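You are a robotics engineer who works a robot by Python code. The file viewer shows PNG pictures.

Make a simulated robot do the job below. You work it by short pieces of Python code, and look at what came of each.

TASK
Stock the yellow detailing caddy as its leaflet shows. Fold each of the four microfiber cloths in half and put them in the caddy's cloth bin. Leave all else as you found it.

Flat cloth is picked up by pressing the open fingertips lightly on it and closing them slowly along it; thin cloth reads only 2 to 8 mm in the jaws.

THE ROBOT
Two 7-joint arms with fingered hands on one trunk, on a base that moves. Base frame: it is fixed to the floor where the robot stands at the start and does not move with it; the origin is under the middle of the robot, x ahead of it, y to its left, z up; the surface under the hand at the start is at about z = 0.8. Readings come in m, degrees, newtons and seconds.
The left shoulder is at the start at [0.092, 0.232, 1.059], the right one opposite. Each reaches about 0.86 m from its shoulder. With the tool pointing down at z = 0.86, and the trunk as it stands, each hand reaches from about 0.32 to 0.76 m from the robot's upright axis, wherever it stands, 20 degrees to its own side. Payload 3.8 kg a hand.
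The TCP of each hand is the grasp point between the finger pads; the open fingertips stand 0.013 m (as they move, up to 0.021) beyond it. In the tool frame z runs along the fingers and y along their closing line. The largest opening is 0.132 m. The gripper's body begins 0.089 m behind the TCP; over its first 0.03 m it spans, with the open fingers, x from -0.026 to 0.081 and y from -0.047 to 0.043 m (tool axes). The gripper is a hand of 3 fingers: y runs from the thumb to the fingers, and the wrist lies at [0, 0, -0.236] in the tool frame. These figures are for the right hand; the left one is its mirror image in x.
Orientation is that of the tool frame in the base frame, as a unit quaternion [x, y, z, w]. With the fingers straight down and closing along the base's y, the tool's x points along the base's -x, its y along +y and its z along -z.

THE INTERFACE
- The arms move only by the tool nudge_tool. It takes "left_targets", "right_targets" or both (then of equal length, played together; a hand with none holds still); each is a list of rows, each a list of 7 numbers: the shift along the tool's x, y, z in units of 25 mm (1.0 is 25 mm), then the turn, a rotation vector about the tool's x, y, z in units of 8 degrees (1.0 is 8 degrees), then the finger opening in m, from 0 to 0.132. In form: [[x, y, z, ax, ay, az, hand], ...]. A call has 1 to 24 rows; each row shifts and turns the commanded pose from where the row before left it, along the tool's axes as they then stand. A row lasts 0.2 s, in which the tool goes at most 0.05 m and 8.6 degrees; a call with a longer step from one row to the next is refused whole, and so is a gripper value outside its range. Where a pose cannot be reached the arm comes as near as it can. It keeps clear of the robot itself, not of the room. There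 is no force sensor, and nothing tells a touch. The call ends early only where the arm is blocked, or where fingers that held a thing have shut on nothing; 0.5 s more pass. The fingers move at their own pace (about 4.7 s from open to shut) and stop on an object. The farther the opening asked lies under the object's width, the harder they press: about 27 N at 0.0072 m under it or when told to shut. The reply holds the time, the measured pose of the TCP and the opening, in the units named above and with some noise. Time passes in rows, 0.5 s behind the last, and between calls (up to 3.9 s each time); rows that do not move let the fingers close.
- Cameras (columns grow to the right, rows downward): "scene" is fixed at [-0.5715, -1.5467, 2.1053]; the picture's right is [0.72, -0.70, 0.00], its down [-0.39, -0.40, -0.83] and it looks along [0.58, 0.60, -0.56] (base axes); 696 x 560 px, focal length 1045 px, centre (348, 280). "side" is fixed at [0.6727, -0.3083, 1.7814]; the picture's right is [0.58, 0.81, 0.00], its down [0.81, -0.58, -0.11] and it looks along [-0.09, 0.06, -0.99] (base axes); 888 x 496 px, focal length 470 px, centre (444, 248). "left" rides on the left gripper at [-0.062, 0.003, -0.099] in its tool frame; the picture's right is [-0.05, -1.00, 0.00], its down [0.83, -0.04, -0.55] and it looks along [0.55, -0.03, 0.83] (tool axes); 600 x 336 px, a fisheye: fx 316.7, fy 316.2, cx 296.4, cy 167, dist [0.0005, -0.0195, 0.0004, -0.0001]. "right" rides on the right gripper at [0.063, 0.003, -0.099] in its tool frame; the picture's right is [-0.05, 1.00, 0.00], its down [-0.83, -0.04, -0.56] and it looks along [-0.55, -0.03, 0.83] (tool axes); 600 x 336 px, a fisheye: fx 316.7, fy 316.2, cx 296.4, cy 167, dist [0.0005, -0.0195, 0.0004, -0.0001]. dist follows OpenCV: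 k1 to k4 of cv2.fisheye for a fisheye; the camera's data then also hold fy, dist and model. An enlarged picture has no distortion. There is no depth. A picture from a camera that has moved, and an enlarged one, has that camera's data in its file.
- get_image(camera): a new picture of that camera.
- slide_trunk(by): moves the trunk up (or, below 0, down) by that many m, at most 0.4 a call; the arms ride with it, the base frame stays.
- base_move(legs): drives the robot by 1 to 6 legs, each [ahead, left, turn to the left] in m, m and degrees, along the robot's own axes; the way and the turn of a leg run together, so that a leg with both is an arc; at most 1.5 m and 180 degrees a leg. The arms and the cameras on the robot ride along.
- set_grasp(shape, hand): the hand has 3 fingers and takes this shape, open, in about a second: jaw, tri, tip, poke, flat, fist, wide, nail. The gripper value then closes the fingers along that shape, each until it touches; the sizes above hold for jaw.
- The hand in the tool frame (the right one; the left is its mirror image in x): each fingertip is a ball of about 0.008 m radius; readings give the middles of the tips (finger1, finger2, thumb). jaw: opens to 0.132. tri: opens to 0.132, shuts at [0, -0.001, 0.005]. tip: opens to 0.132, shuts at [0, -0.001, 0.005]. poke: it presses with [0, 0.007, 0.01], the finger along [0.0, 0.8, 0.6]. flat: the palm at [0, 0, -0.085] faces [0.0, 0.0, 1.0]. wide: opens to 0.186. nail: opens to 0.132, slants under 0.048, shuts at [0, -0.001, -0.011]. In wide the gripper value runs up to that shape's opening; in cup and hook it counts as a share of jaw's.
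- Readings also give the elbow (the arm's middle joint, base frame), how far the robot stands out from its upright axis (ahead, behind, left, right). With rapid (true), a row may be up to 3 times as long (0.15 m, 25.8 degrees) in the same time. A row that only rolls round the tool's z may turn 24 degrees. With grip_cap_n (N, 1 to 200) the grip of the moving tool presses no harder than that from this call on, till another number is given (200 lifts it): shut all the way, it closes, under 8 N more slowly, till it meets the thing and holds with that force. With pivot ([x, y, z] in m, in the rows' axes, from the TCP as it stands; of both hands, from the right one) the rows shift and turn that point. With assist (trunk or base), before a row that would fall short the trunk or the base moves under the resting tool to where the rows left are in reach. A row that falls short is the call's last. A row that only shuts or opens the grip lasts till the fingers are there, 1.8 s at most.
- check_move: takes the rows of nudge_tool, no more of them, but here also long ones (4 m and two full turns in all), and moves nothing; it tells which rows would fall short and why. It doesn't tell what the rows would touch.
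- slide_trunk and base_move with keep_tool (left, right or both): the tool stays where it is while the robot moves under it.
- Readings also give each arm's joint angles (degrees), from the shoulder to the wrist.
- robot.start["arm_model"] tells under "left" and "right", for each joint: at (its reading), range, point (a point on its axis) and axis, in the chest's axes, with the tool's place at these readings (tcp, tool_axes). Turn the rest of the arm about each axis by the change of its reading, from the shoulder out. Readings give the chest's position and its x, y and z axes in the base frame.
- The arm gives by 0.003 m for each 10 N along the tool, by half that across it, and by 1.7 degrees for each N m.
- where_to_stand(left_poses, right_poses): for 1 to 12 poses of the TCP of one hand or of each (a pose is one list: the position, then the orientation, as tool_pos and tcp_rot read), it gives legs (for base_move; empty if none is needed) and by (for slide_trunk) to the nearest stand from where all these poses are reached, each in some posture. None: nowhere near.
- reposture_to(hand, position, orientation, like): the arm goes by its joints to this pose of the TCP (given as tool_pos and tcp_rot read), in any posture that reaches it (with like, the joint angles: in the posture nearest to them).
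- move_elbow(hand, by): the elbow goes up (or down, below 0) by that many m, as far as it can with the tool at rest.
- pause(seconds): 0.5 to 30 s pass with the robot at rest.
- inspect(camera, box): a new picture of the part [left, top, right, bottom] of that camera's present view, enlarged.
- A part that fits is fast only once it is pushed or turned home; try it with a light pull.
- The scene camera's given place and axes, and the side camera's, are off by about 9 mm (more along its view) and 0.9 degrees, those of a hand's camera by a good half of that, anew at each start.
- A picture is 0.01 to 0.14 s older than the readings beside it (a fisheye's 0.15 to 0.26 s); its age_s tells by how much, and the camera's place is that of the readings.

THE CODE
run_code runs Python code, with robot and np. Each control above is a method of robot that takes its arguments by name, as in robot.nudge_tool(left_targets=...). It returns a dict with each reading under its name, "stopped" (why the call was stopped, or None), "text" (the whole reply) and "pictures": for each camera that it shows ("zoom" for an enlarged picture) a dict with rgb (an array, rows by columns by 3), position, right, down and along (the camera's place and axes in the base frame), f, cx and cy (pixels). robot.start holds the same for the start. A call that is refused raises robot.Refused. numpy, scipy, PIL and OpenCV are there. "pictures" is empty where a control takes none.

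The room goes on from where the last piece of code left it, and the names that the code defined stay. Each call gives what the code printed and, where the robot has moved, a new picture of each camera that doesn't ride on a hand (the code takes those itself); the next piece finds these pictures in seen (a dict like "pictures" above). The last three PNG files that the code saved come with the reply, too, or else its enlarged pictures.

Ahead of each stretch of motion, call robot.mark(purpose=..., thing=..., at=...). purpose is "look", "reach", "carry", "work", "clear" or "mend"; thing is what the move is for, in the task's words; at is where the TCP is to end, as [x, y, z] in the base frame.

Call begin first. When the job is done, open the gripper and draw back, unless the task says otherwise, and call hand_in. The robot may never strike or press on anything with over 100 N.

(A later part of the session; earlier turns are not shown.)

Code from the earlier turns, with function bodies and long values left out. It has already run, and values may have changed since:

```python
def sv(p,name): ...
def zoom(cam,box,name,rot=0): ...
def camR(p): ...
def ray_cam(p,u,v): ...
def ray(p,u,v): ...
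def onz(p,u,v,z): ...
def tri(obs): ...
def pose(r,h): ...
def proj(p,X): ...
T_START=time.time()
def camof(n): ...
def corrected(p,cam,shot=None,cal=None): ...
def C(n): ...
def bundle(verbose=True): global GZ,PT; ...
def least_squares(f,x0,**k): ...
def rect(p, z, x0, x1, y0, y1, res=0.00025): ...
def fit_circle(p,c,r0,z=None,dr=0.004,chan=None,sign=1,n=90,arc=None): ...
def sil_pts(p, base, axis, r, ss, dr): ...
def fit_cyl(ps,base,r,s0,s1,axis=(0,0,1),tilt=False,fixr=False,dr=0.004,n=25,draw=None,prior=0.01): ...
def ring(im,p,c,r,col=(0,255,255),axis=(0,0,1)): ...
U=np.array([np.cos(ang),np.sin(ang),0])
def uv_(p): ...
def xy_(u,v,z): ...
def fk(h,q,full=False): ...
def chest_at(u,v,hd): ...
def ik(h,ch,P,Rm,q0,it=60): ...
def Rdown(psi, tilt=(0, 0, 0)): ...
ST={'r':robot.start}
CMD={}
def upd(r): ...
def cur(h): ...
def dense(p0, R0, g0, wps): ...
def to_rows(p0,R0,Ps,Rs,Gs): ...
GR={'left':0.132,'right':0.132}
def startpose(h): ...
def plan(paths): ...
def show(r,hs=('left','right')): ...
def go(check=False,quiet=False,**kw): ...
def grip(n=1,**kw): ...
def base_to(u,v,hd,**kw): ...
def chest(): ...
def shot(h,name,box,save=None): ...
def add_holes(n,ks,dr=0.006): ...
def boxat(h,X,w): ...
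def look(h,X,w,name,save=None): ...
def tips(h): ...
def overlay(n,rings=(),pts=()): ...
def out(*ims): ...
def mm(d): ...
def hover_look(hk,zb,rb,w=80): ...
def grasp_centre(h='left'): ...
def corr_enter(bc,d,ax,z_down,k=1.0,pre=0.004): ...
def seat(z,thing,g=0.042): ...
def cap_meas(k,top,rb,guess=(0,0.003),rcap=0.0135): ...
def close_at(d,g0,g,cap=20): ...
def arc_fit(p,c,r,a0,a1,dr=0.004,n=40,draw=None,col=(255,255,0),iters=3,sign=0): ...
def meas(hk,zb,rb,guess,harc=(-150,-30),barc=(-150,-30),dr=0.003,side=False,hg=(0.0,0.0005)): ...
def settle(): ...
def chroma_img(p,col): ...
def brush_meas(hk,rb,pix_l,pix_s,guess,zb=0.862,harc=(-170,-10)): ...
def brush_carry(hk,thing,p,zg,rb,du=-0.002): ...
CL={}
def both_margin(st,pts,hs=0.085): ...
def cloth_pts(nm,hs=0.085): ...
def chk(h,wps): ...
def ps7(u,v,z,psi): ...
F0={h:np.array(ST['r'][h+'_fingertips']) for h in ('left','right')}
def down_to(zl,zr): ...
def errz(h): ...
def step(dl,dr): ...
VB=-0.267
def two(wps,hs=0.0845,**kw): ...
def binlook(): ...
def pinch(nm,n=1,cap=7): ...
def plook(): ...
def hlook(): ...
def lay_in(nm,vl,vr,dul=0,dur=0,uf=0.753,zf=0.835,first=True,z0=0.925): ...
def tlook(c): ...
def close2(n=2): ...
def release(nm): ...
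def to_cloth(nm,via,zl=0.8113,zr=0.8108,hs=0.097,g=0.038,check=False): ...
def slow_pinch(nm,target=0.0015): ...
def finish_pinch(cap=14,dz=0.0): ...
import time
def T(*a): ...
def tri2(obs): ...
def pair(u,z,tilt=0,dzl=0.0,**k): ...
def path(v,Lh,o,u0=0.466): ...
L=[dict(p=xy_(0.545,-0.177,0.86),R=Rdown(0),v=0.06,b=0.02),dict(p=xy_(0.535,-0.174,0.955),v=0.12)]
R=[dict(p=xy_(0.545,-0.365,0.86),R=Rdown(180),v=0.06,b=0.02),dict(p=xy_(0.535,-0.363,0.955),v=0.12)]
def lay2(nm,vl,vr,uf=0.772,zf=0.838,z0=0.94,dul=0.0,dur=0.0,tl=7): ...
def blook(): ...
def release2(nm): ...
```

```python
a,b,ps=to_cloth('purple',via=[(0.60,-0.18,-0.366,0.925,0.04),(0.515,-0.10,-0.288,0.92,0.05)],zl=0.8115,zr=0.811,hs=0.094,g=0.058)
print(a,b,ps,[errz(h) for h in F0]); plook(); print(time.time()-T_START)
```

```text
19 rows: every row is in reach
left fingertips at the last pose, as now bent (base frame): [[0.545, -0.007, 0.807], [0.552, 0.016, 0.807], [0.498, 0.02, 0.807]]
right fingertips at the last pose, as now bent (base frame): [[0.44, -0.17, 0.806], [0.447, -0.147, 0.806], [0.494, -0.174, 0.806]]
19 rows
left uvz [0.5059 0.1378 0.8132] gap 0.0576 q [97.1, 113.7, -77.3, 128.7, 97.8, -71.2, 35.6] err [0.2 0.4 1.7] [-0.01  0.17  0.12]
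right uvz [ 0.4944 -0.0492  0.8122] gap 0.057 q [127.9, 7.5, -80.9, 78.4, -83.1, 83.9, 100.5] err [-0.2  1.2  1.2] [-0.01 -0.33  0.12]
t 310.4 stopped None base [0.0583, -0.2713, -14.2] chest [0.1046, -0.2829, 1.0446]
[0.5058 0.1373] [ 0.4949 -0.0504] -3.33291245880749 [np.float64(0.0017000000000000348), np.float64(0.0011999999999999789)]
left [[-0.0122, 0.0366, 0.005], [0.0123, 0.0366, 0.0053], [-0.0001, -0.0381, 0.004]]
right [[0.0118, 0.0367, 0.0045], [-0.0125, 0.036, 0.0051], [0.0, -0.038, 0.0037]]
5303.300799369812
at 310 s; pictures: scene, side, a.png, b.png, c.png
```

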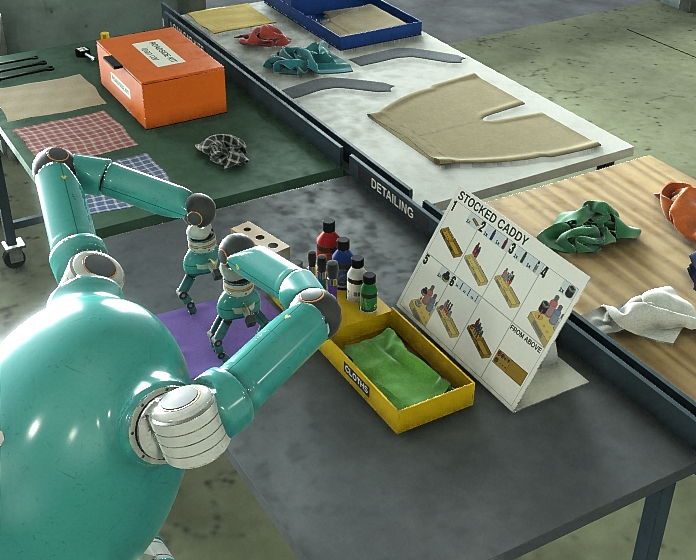

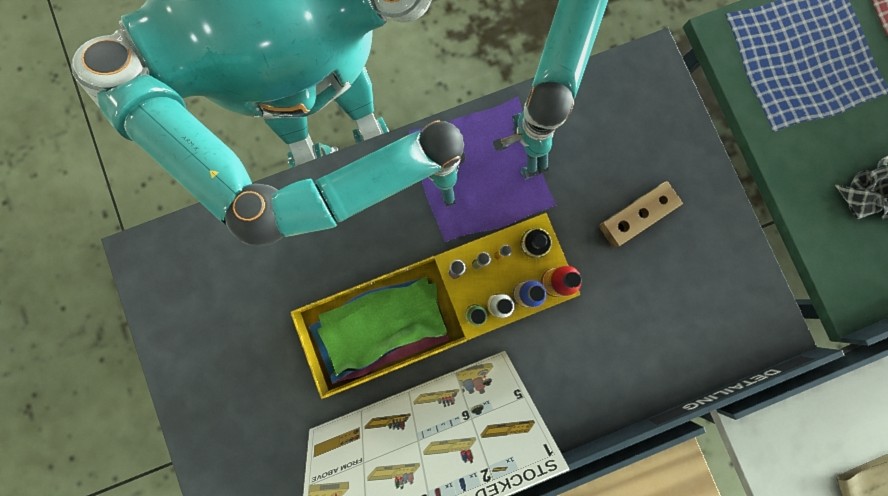

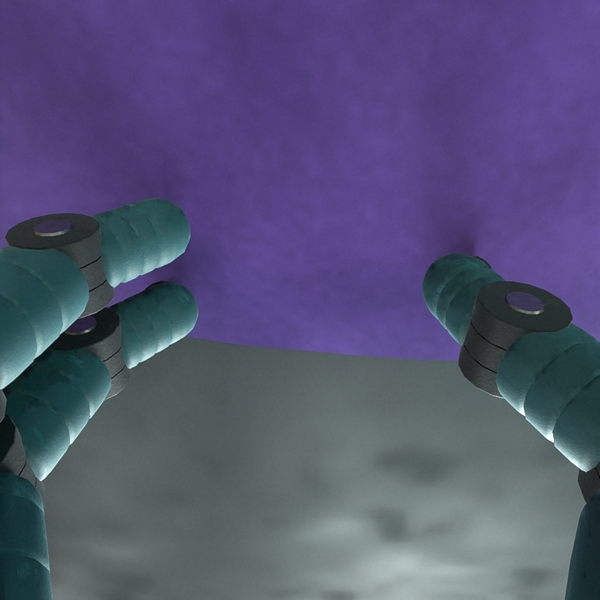

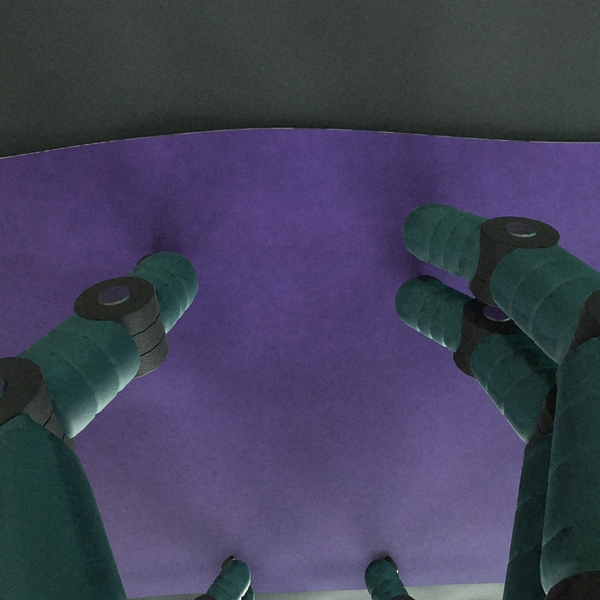

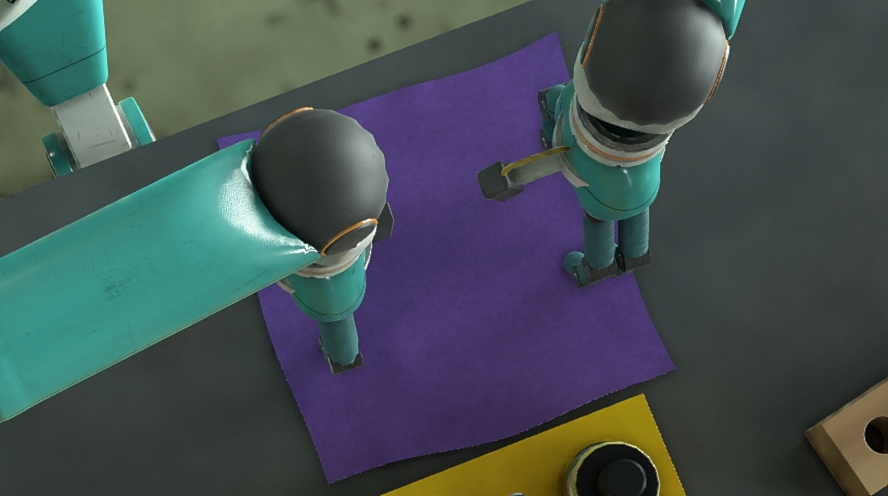

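```python
slow_pinch('purple',target=0.0018); print(time.time()-T_START)
```

```text
left uvz [0.5037 0.1376 0.8131] gap 0.024 q [97.1, 113.6, -77.2, 128.7, 98.0, -71.7, 35.6] err [-2.   0.7  1.7] [0.22 0.63 0.12]
right uvz [ 0.496  -0.0493  0.8115] gap 0.031 q [127.9, 7.6, -81.0, 78.4, -83.3, 83.8, 100.5] err [1.3 0.7 1.1] [-0.04 -0.49  0.12]
t 313.7 stopped None base [0.0583, -0.2713, -14.1] chest [0.1046, -0.2832, 1.0445]
left [[-0.0124, -0.0019, 0.0033], [0.0115, 0.0059, 0.003], [0.0, -0.0341, 0.0041]]
right [[0.0122, 0.0131, 0.0033], [-0.011, 0.0067, 0.0028], [-0.0003, -0.0337, 0.0032]]
5326.557189464569
at 314 s; pictures: scene, side, a.png, b.png, c.png
```

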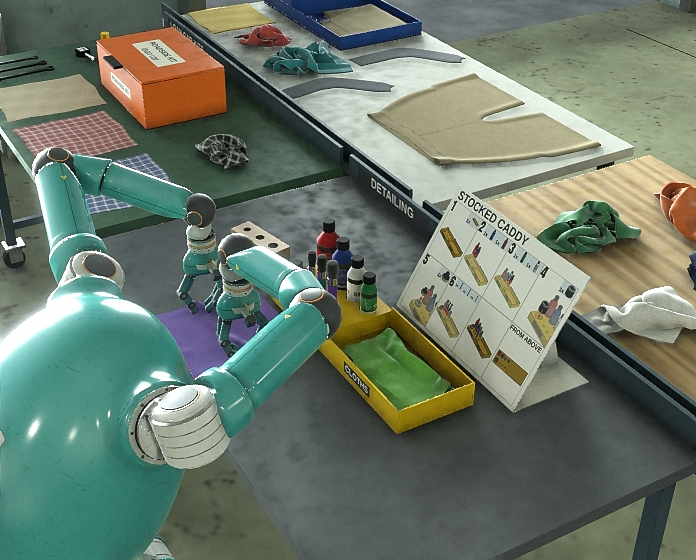

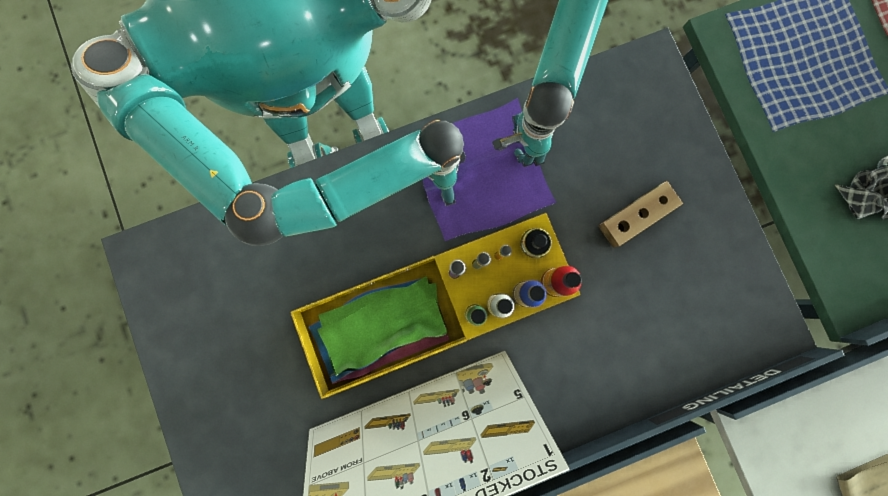

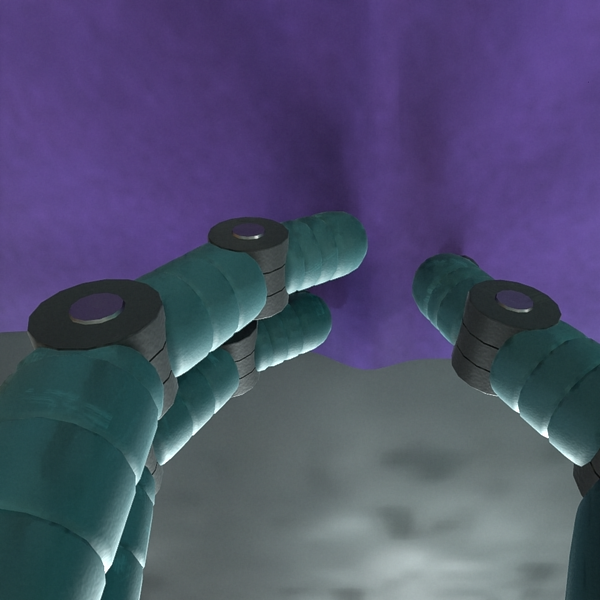

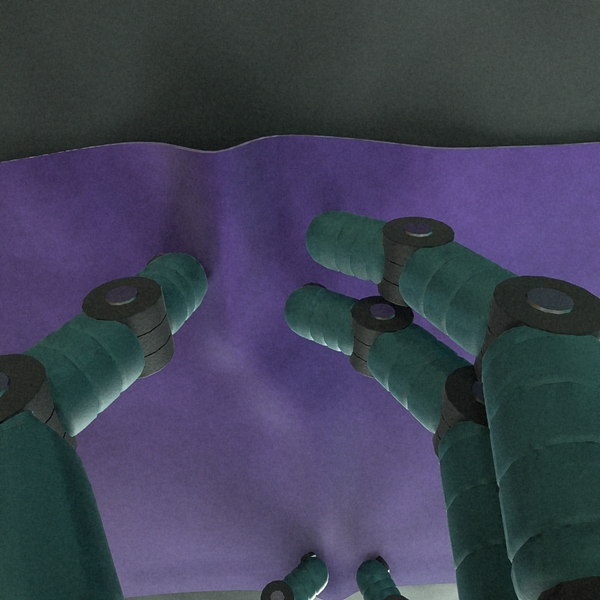

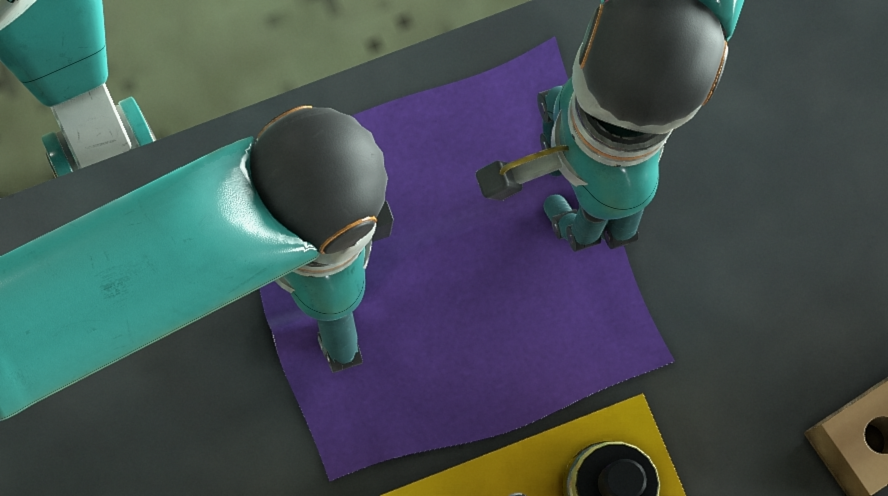

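```python
from scipy.spatial.transform import Rotation as _R
rows={}
for h in F0:
    dz=0.0008
    rows[h]=[[0,0,dz/0.025,2.2/8,0,0,0.0],[0,0,0,0,0,0,0.0],[0,0,0,0,0,0,0.0]]
    CMD[h]=(CMD[h][0]+CMD[h][1].apply([0,0,dz]),CMD[h][1]*_R.from_rotvec([np.radians(2.2),0,0]))
r=upd(robot.nudge_tool(left_targets=rows['left'],right_targets=rows['right'],grip_cap_n=7)); show(r)
for h in F0: print(h,ST['r'][h+'_fingertips'])
if r['stopped']: [CMD.__setitem__(h,cur(h)) for h in F0]
finish_pinch(); print(time.time()-T_START)
```

```text
left uvz [0.5051 0.1374 0.8116] gap 0.0122 q [97.1, 112.0, -77.0, 127.3, 98.6, -73.5, 35.7] err [-0.7  0.3  1. ] [0.3  0.06 0.12]
right uvz [ 0.4921 -0.0486  0.8112] gap 0.015 q [128.4, 7.4, -81.5, 79.8, -84.3, 83.4, 102.2] err [-2.3  2.3  1.6] [0.32 0.26 0.21]
t 315.2 stopped None base [0.0584, -0.2713, -14.2] chest [0.1045, -0.2831, 1.0445]
left [[-0.013, -0.0063, 0.0031], [0.0118, -0.0002, 0.0036], [-0.0001, -0.023, 0.0021]]
right [[0.0124, 0.0043, 0.0045], [-0.0125, -0.0049, 0.0024], [-0.0001, -0.0258, 0.0029]]
left uvz [0.5059 0.1375 0.8106] gap 0.0064 q [97.0, 112.0, -77.1, 127.3, 98.5, -73.3, 35.7] err [ 0.1  0.2 -0. ] [ 0.11 -0.08  0.12]
right uvz [ 0.4939 -0.0484  0.8098] gap 0.0077 q [128.3, 7.5, -81.6, 79.8, -84.6, 83.2, 102.2] err [-0.5  2.1  0.2] [0.37 0.01 0.21]
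t 316.0 stopped None base [0.0584, -0.2713, -14.2] chest [0.1051, -0.2827, 1.0443]
left [[-0.012, -0.0083, 0.002], [0.012, -0.0073, 0.0014], [-0.0001, -0.0166, 0.0005]]
right [[0.0123, -0.0042, 0.0022], [-0.0116, -0.007, 0.0023], [0.0, -0.0183, 0.0019]]
5362.095493793488
at 316 s; pictures: scene, side, a.png, b.png, c.png
```

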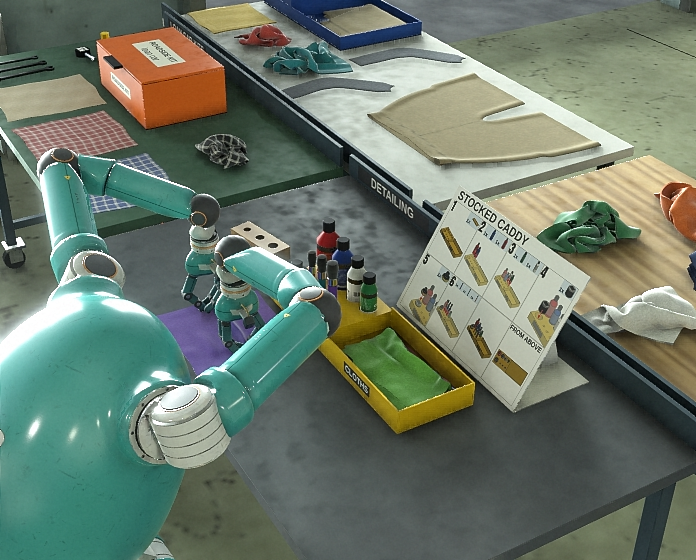

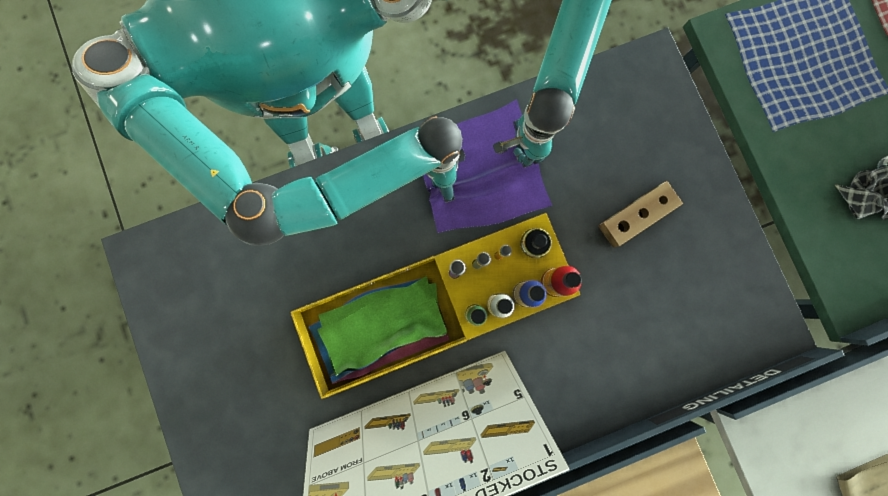

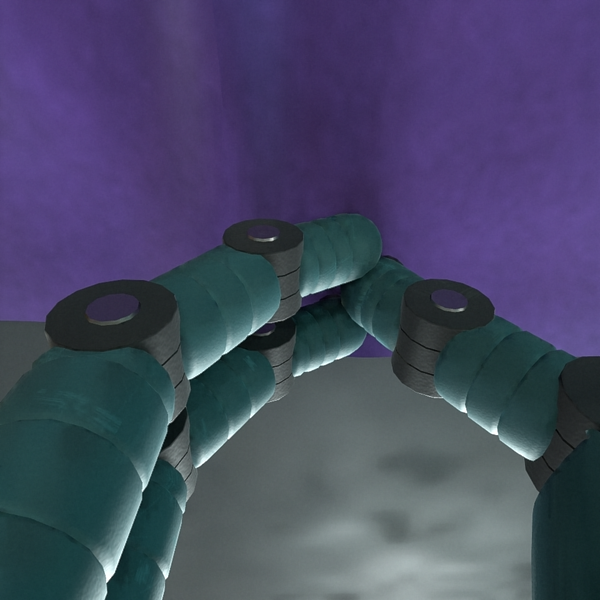

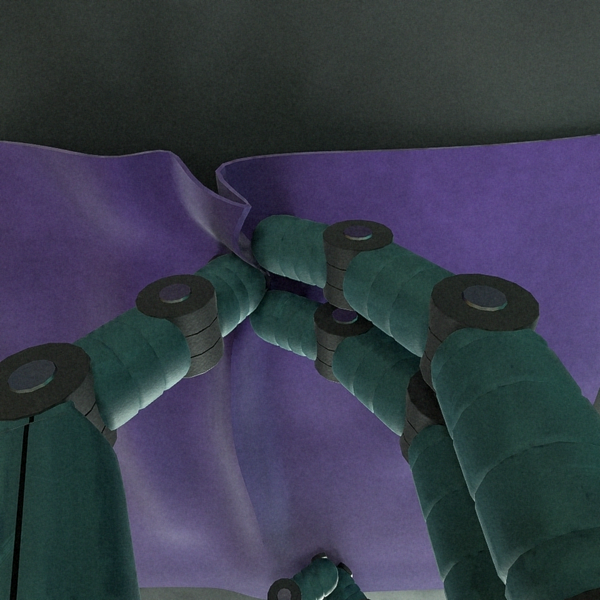

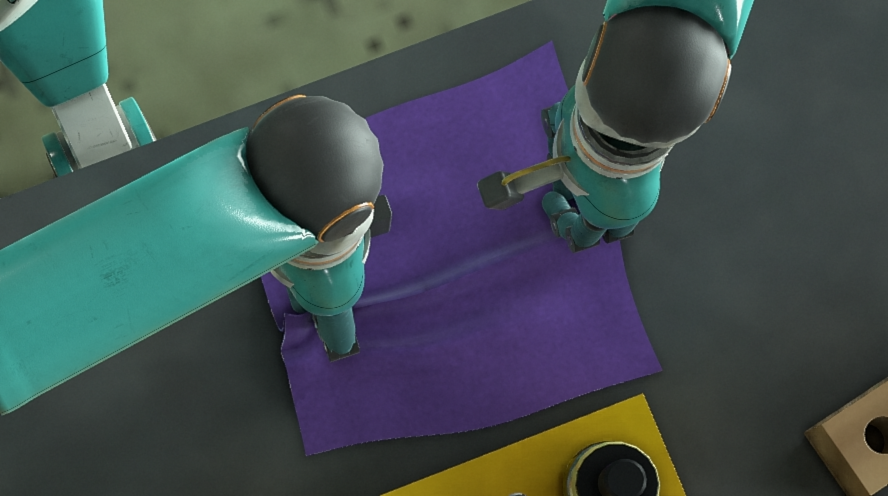

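```python
n_='da'
try:
    NL=uv_(onz(C(n_),552,41,0.801)); FL=uv_(onz(C(n_),662,372,0.801)); FR=uv_(onz(C(n_),305,455,0.801)); print(NL,FL,FR,CL['purple'])
    um=(NL[0]+FL[0])/2
except Exception as e: print(e); um=0.508
print(um)
if not 0.495<um<0.525: um=0.508
Rl=Rdown(ps)*_R.from_rotvec([np.radians(-0.2),0,0])
robot.mark(purpose='mend',thing='purple microfiber cloth',at=xy_(um+0.006,0.135,0.811).tolist())
go(left=[dict(p=xy_(0.506,0.1375,0.826),v=0.05,b=0.003),dict(p=xy_(um+0.006,0.135,0.828),R=Rl,g=0.062,v=0.05)])
grip(left=0.062,n=3) if abs(ST['r']['left_opening' if 'left_opening' in ST['r'] else [k for k in ST['r'] if k.startswith('left') and ('open' in k or 'grip' in k)][0]]-0.062)>0.004 else None
go(left=[dict(p=xy_(um+0.006,0.135,0.8112),v=0.025)])
print(errz('left')); plook(); print(time.time()-T_START)
```

```text
[0.3874 0.1704 0.801 ] [0.6306 0.15   0.801 ] [ 0.5944 -0.096   0.801 ] {'NL': array([0.3826, 0.1752]), 'NR': array([ 0.3681, -0.0716]), 'FL': array([0.6325, 0.1592]), 'FR': array([ 0.6182, -0.0888])}
0.5090025252735262
14 rows
left uvz [0.5146 0.1343 0.8276] gap 0.0605 q [98.3, 111.9, -74.9, 126.3, 100.4, -75.2, 35.2] err [-0.5 -0.6 -0.4] [-0.26  0.24  0.05]
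t 319.6 stopped None base [0.0584, -0.2713, -14.2] chest [0.105, -0.2827, 1.0443]
Traceback (most recent call last):
  File "code124", line 11, in <module>
    grip(left=0.062,n=3) if abs(ST['r']['left_opening' if 'left_opening' in ST['r'] else [k for k in ST['r'] if k.startswith('left') and ('open' in k or 'grip' in k)][0]]-0.062)>0.004 else None
                                                                                         ~~~~~~~~~~~~~~~~~~~~~~~~~~~~~~~~~~~~~~~~~~~~~~~~~~~~~~~~~~~~~~~~~~~~~~~~~~~~~^^^
IndexError: list index out of range
at 320 s; pictures: scene, side
```

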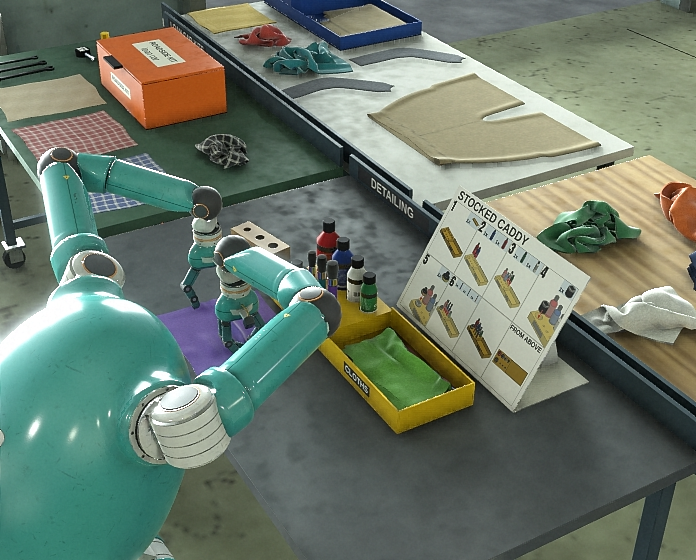

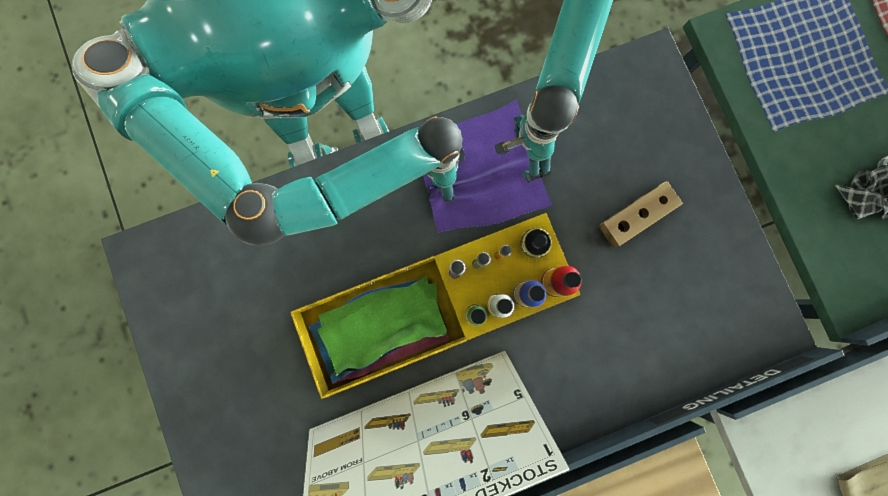

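```python
go(left=[dict(p=xy_(0.512,0.133,0.8112),v=0.025)])
print(errz('left'))
h='left'; dz=float(np.clip(0.0018-errz(h),-0.002,0.002))
rows=[[0,0,dz/0.025,0,0,0,GR[h]],[0,0,0,0,0,0,0.0]]
CMD[h]=(CMD[h][0]+CMD[h][1].apply([0,0,dz]),CMD[h][1]); GR[h]=0.0
r=upd(robot.nudge_tool(left_targets=rows,grip_cap_n=7)); show(r)
if r['stopped']: CMD[h]=cur(h)
plook(); print(time.time()-T_START)
```

```text
4 rows
left uvz [0.5124 0.133  0.813 ] gap 0.0608 q [96.5, 111.5, -75.9, 127.1, 98.5, -72.8, 36.2] err [ 0.3 -0.1  1.8] [-0.29  0.08  0.21]
t 320.6 stopped None base [0.0584, -0.2713, -14.1] chest [0.105, -0.2827, 1.0443]
0.0017999999999999128
left uvz [0.513  0.1322 0.8125] gap 0.0301 q [96.5, 111.5, -75.9, 127.2, 98.3, -72.6, 36.3] err [ 0.7 -1.   1.3] [-0.31 -0.08  0.12]
right uvz [ 0.4941 -0.0486  0.8099] gap 0.0061 q [128.4, 7.5, -81.6, 79.9, -84.6, 83.2, 102.2] err [-0.3  1.9  0.3] [0.37 0.01 0.21]
t 323.6 stopped None base [0.0584, -0.2713, -14.2] chest [0.1051, -0.2829, 1.0443]
left [[-0.0123, 0.019, 0.0049], [0.012, 0.0329, 0.004], [0.0007, -0.0135, 0.0019]]
right [[0.0109, -0.0047, 0.0029], [-0.0126, -0.0079, 0.001], [0.0, -0.0183, 0.0019]]
5418.31440782547
at 324 s; pictures: scene, side, a.png, b.png, c.png
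```

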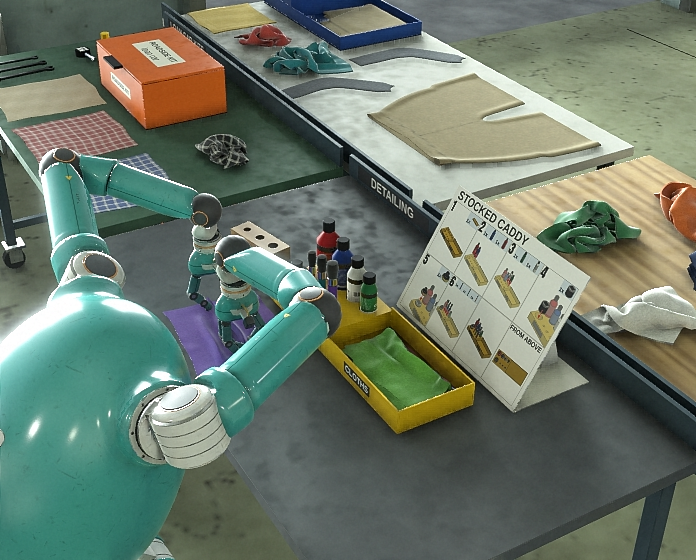

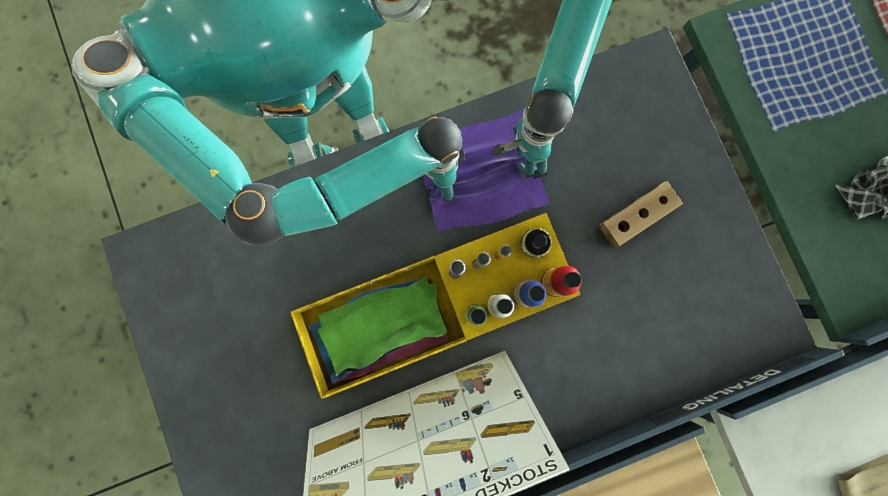

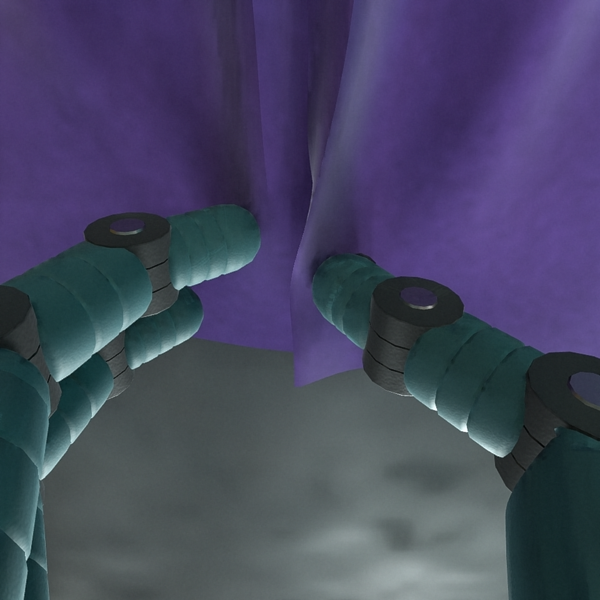

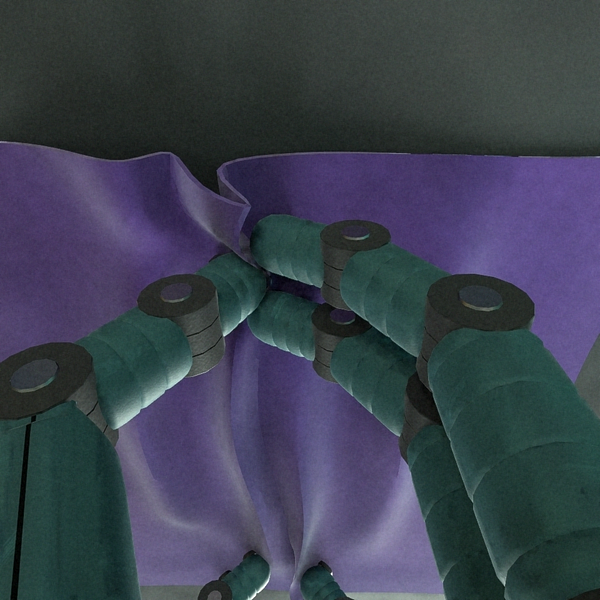

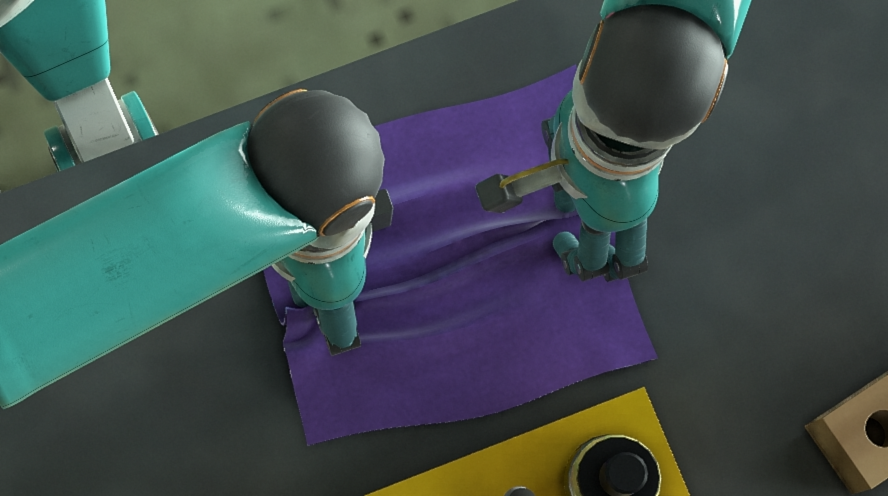

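```python
finish_pinch(); print(time.time()-T_START)
```

```text
left uvz [0.512  0.1329 0.8111] gap 0.0157 q [96.4, 111.3, -76.0, 127.2, 98.1, -72.8, 36.5] err [-0.1 -0.1 -0.1] [-0.03  0.12  0.12]
right uvz [ 0.4941 -0.0485  0.8099] gap 0.0061 q [128.4, 7.5, -81.6, 79.9, -84.6, 83.2, 102.2] err [-0.3  2.   0.3] [ 0.27 -0.06  0.21]
t 324.7 stopped None base [0.0583, -0.2713, -14.1] chest [0.105, -0.2828, 1.0443]
left [[-0.0123, 0.0104, 0.0019], [0.0124, 0.0192, 0.0033], [0.0005, -0.0028, -0.0009]]
right [[0.0109, -0.0047, 0.0029], [-0.0126, -0.0079, 0.001], [0.0, -0.0183, 0.0019]]
5437.829598665237
at 325 s; pictures: scene, side, a.png, b.png, c.png
```

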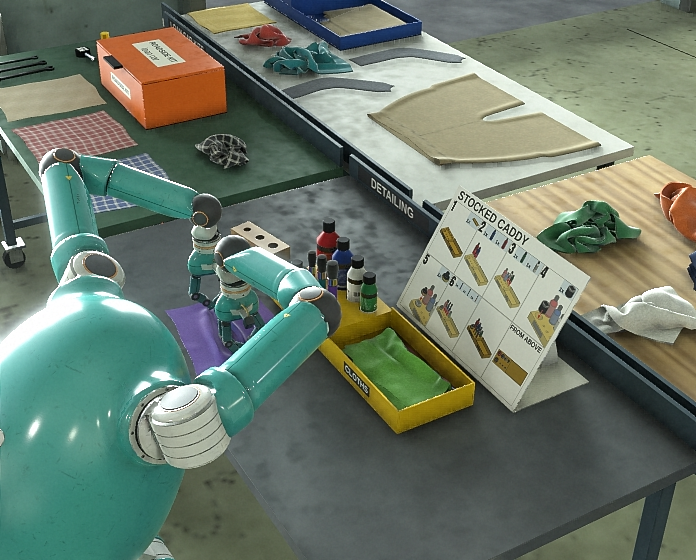

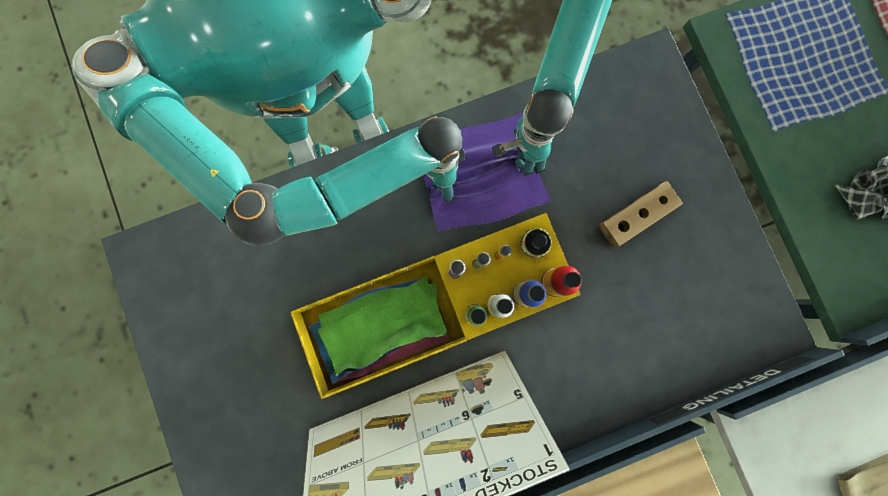

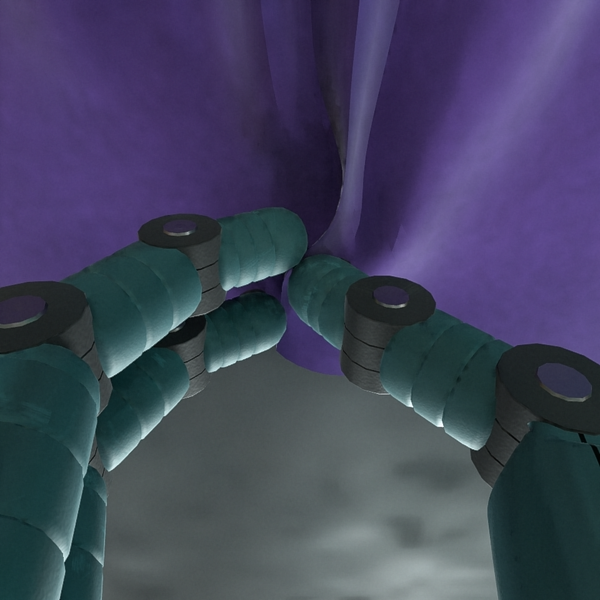

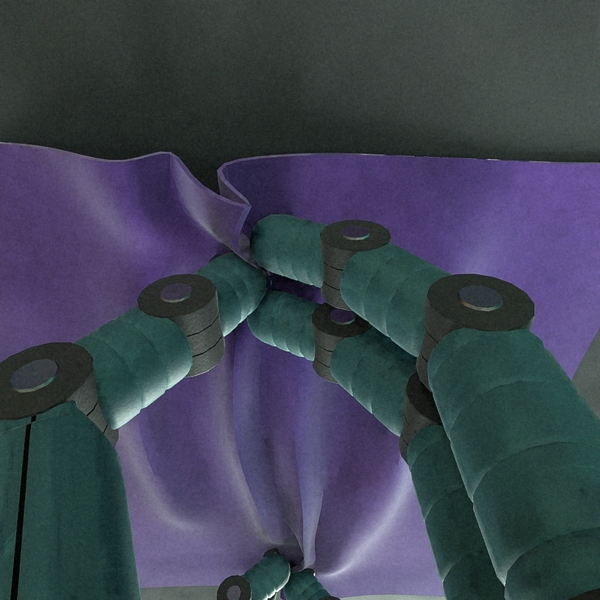

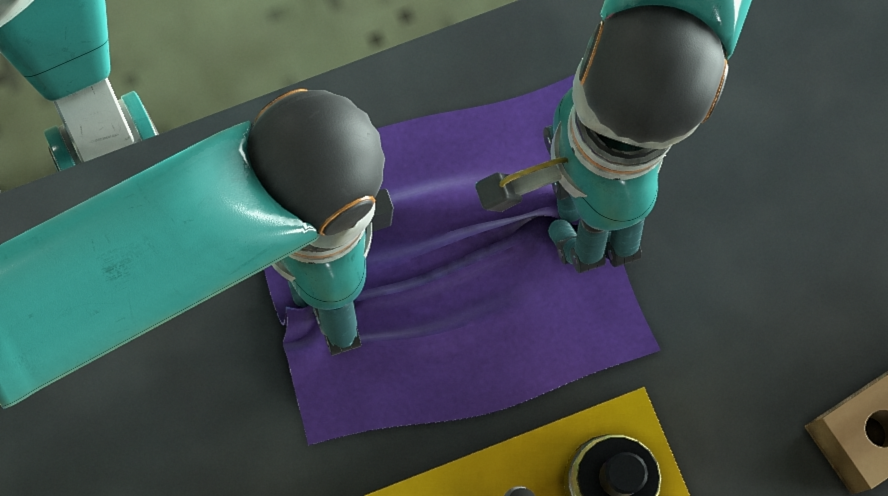

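```python
pl=uv_(CMD['left'][0]); pr=uv_(CMD['right'][0])
L=[dict(p=xy_(pl[0],pl[1],0.819),v=0.015,b=0.002),dict(p=xy_(pl[0],pl[1],0.855),v=0.05)]
R=[dict(p=xy_(pr[0],pr[1],0.818),v=0.015,b=0.002),dict(p=xy_(pr[0],pr[1],0.855),v=0.05)]
robot.mark(purpose='carry',thing='purple microfiber cloth',at=L[-1]['p'].tolist())
go(left=L,right=R,grip_cap_n=19); plook(); print(time.time()-T_START)
```

```text
STOPPED clock: 326.6
left_tool_pos: [0.5284, 0.0058, 0.8389]
left_tcp_rot: [0.804, 0.594, -0.001, 0.0]
left_finger_gap: 0.0
left_shape: jaw
left_fingertips: [[-0.0126, 0.0031, 0.0062], [0.0119, 0.0108, 0.0048], [-0.0004, 0.0018, 0.0028]]
left_joint angles: [98.5, 112.6, -73.0, 127.0, 101.6, -77.0, 35.6]
left_elbow: [0.3291, 0.22, 1.1362]
right_tool_pos: [0.4677, -0.1661, 0.8374]
right_tcp_rot: [-0.594, 0.804, -0.004, 0.005]
right_finger_gap: 0.0058
right_shape: jaw
right_fingertips: [[0.0109, -0.0047, 0.0029], [-0.0121, -0.0099, -0.0001], [0.0, -0.0167, 0.0019]]
right_joint angles: [130.6, 8.4, -79.5, 79.9, -82.5, 85.5, 102.0]
right_elbow: [0.409, -0.459, 1.0928]
left joints allow a turn about the tool's z of: [200.0, -130.0]
right joints allow a turn about the tool's z of: [70.0, -270.0]
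trunk travel left (down, up): [-0.345, 0.136]
robot x, y, heading: [0.0584, -0.2713, -14.2]
stands out: [0.45, 0.28, 0.62, 0.31]
chest position: [0.1051, -0.2828, 1.0443]
chest axes: [[0.8443, -0.2129, -0.4918], [0.2445, 0.9697, 0.0], [0.4769, -0.1203, 0.8707]]
stopped in row 6 (left hand): the held thing left the tool; the commanded pose is now the measured one
Traceback (most recent call last):
  File "code127", line 5, in <module>
    go(left=L,right=R,grip_cap_n=19); plook(); print(time.time()-T_START)
    ~~^^^^^^^^^^^^^^^^^^^^^^^^^^^^^^
  File "code17", line 73, in go
    raise RuntimeError('stopped')
RuntimeError: stopped
at 327 s; pictures: scene, side
```

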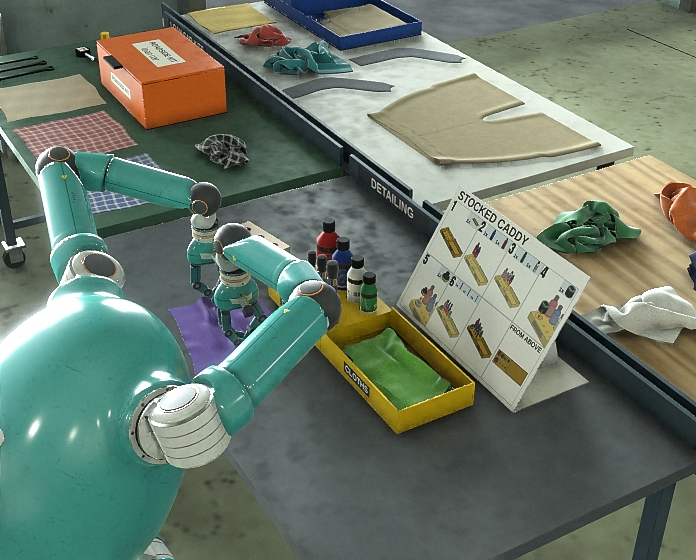

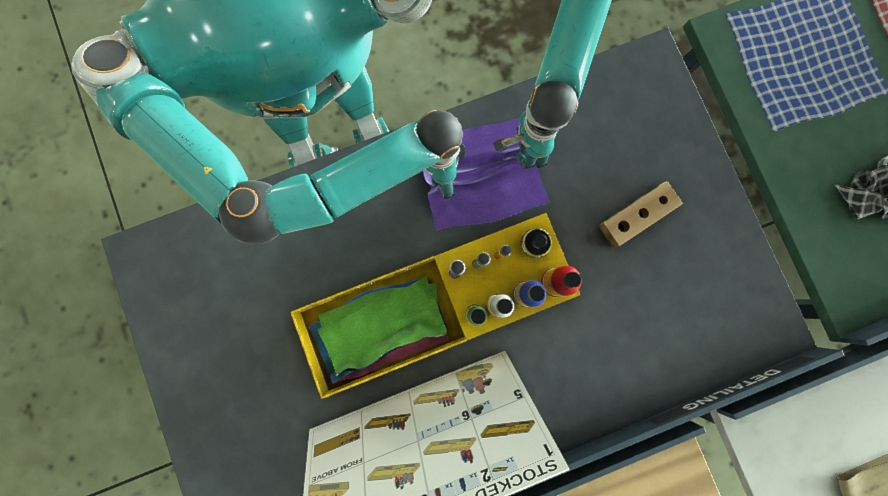

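```python
for h in F0: CMD[h]=cur(h); print(uv_(CMD[h][0]))
look('left',xy_(0.515,0.13,0.81),168,'la'); look('right',xy_(0.51,0.06,0.81),150,'ra'); look('side',xy_(0.51,0.05,0.81),75,'da'); look('scene',xy_(0.51,0.12,0.81),50,'sa')
out(np.hstack([overlay('la'),overlay('ra')]),overlay('da'),overlay('sa'))
```

```text
[0.5116 0.1323 0.8389]
[ 0.4939 -0.0491  0.8374]
at 327 s; pictures: a.png, b.png, c.png
```

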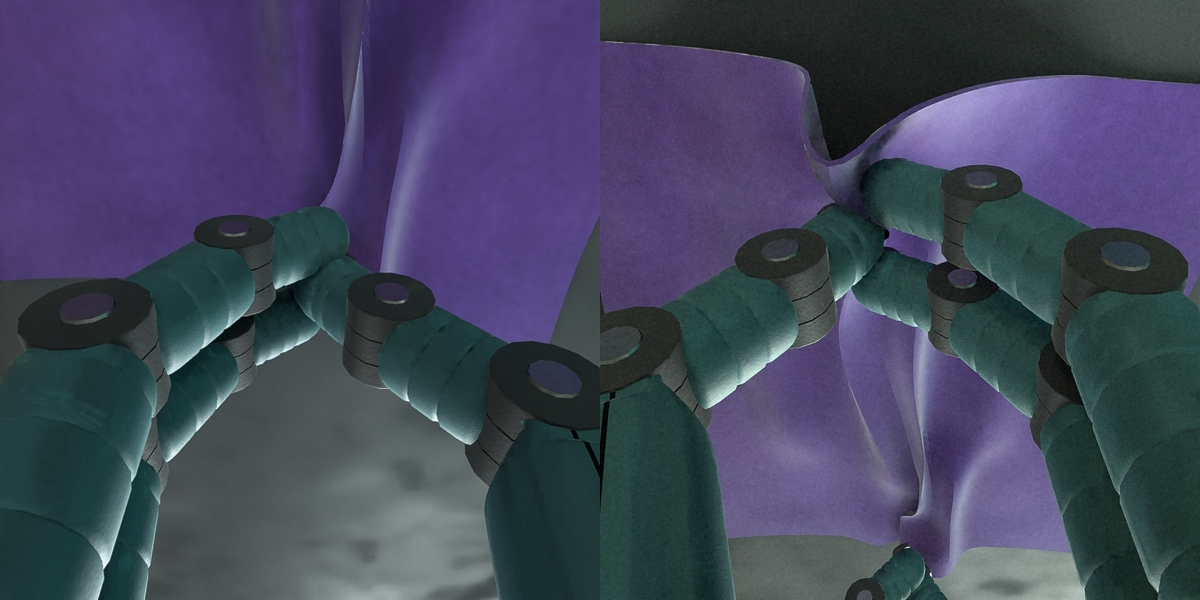

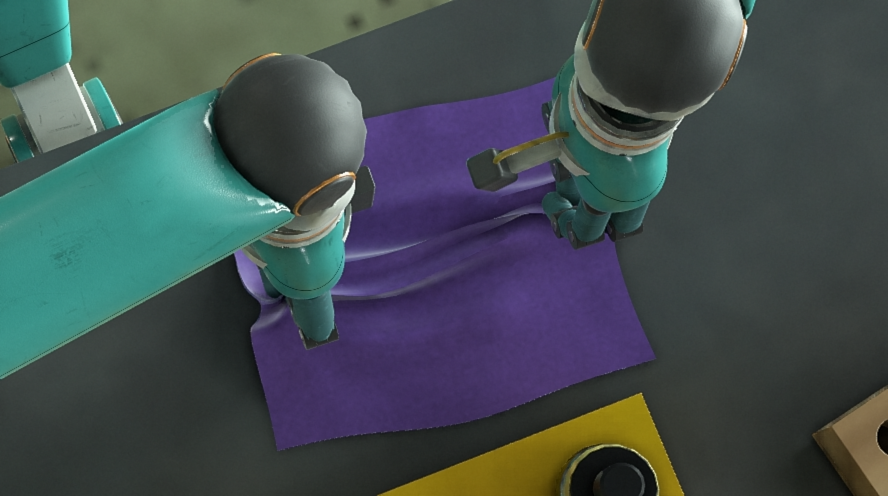

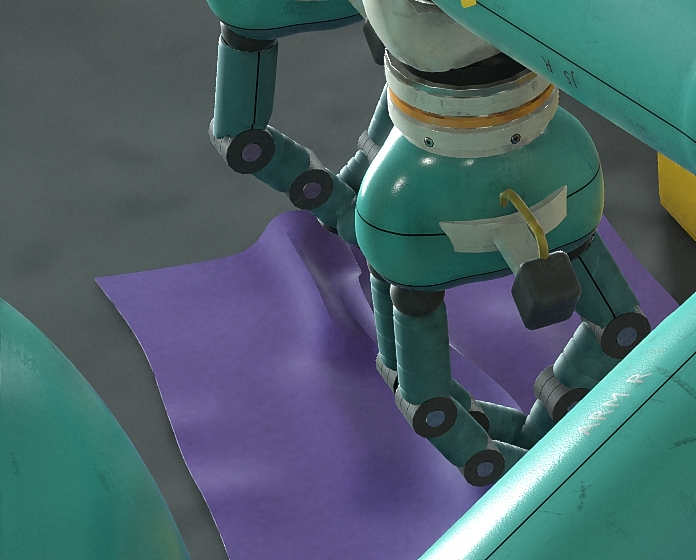

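```python
for n,c,p,z_ in [('FL','da',(654,358),0.801),('far edge','da',(600,373),0.801),('crest','da',(535,211),0.812),('crest2','da',(490,219),0.812),('NL','sa',(95,279),0.801),('near edge','da',(520,88),0.801),('crest la','la',(354,130),0.812),('crest la2','la',(327,200),0.81),('hump','la',(398,200),0.81),('valley','la',(372,200),0.803),('FR','da',(277,450),0.801)]: print(n,uv_(onz(C(c),*p,z_)))
print(tri2([('la',363,40),('ra',322,440)]), tri2([('da',540,211),('ra',318,512),('la',338,185)]))
```

```text
FL [0.6217 0.1487 0.801 ]
far edge [0.618  0.1129 0.801 ]
crest [0.5074 0.1122 0.812 ]
crest2 [0.5017 0.0835 0.812 ]
NL [0.4275 0.1833 0.801 ]
near edge [0.4256 0.1375 0.801 ]
crest la [0.5032 0.1012 0.812 ]
crest la2 [0.5104 0.1211 0.81  ]
hump [0.4898 0.1212 0.81  ]
valley [0.4967 0.1239 0.803 ]
FR [ 0.5884 -0.0964  0.801 ]
[0.5021 0.0815 0.7979] [0.5081 0.1158 0.8109]
at 327 s; pictures: none, as the robot has not moved
```

```python
Rl=Rdown(ps)*_R.from_rotvec([np.radians(-0.7),0,0])
robot.mark(purpose='mend',thing='purple microfiber cloth',at=xy_(0.511,0.122,0.812).tolist())
GR['left']=0.0; GR['right']=0.0
go(left=[dict(p=xy_(0.511,0.122,0.835),R=Rl,g=0.035,v=0.05),dict(p=xy_(0.511,0.122,0.8123),v=0.035)])
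print(errz('left'))
look('left',xy_(0.511,0.12,0.81),130,'lb')
r=grip(left=0.0,grip_cap_n=14)
if r['stopped']: CMD['left']=cur('left')
print(ST['r']['left_fingertips'])
look('left',xy_(0.511,0.12,0.81),130,'la'); look('right',xy_(0.51,0.12,0.81),70,'ra')
out(np.hstack([overlay('lb'),overlay('la')]),overlay('ra')); print(time.time()-T_START)
```

```text
10 rows
left uvz [0.5112 0.1222 0.8133] gap 0.0336 q [95.7, 110.7, -74.1, 128.9, 97.4, -73.1, 39.2] err [0.3 0.2 1. ] [ 0.15 -0.22  0.12]
t 329.4 stopped None base [0.0584, -0.2713, -14.1] chest [0.1049, -0.2829, 1.0443]
0.0010000000000000009
left uvz [0.5112 0.1224 0.8125] gap 0.0096 q [95.6, 110.7, -74.2, 128.9, 97.3, -73.0, 39.2] err [0.3 0.4 0.2] [ 0.18 -0.06  0.12]
t 331.9 stopped None base [0.0584, -0.2713, -14.2] chest [0.1051, -0.2828, 1.0443]
[[-0.0124, 0.0056, 0.0027], [0.0124, 0.0003, 0.0039], [0.0001, -0.0165, 0.0015]]
5529.508816957474
at 332 s; pictures: scene, side, a.png, b.png
```

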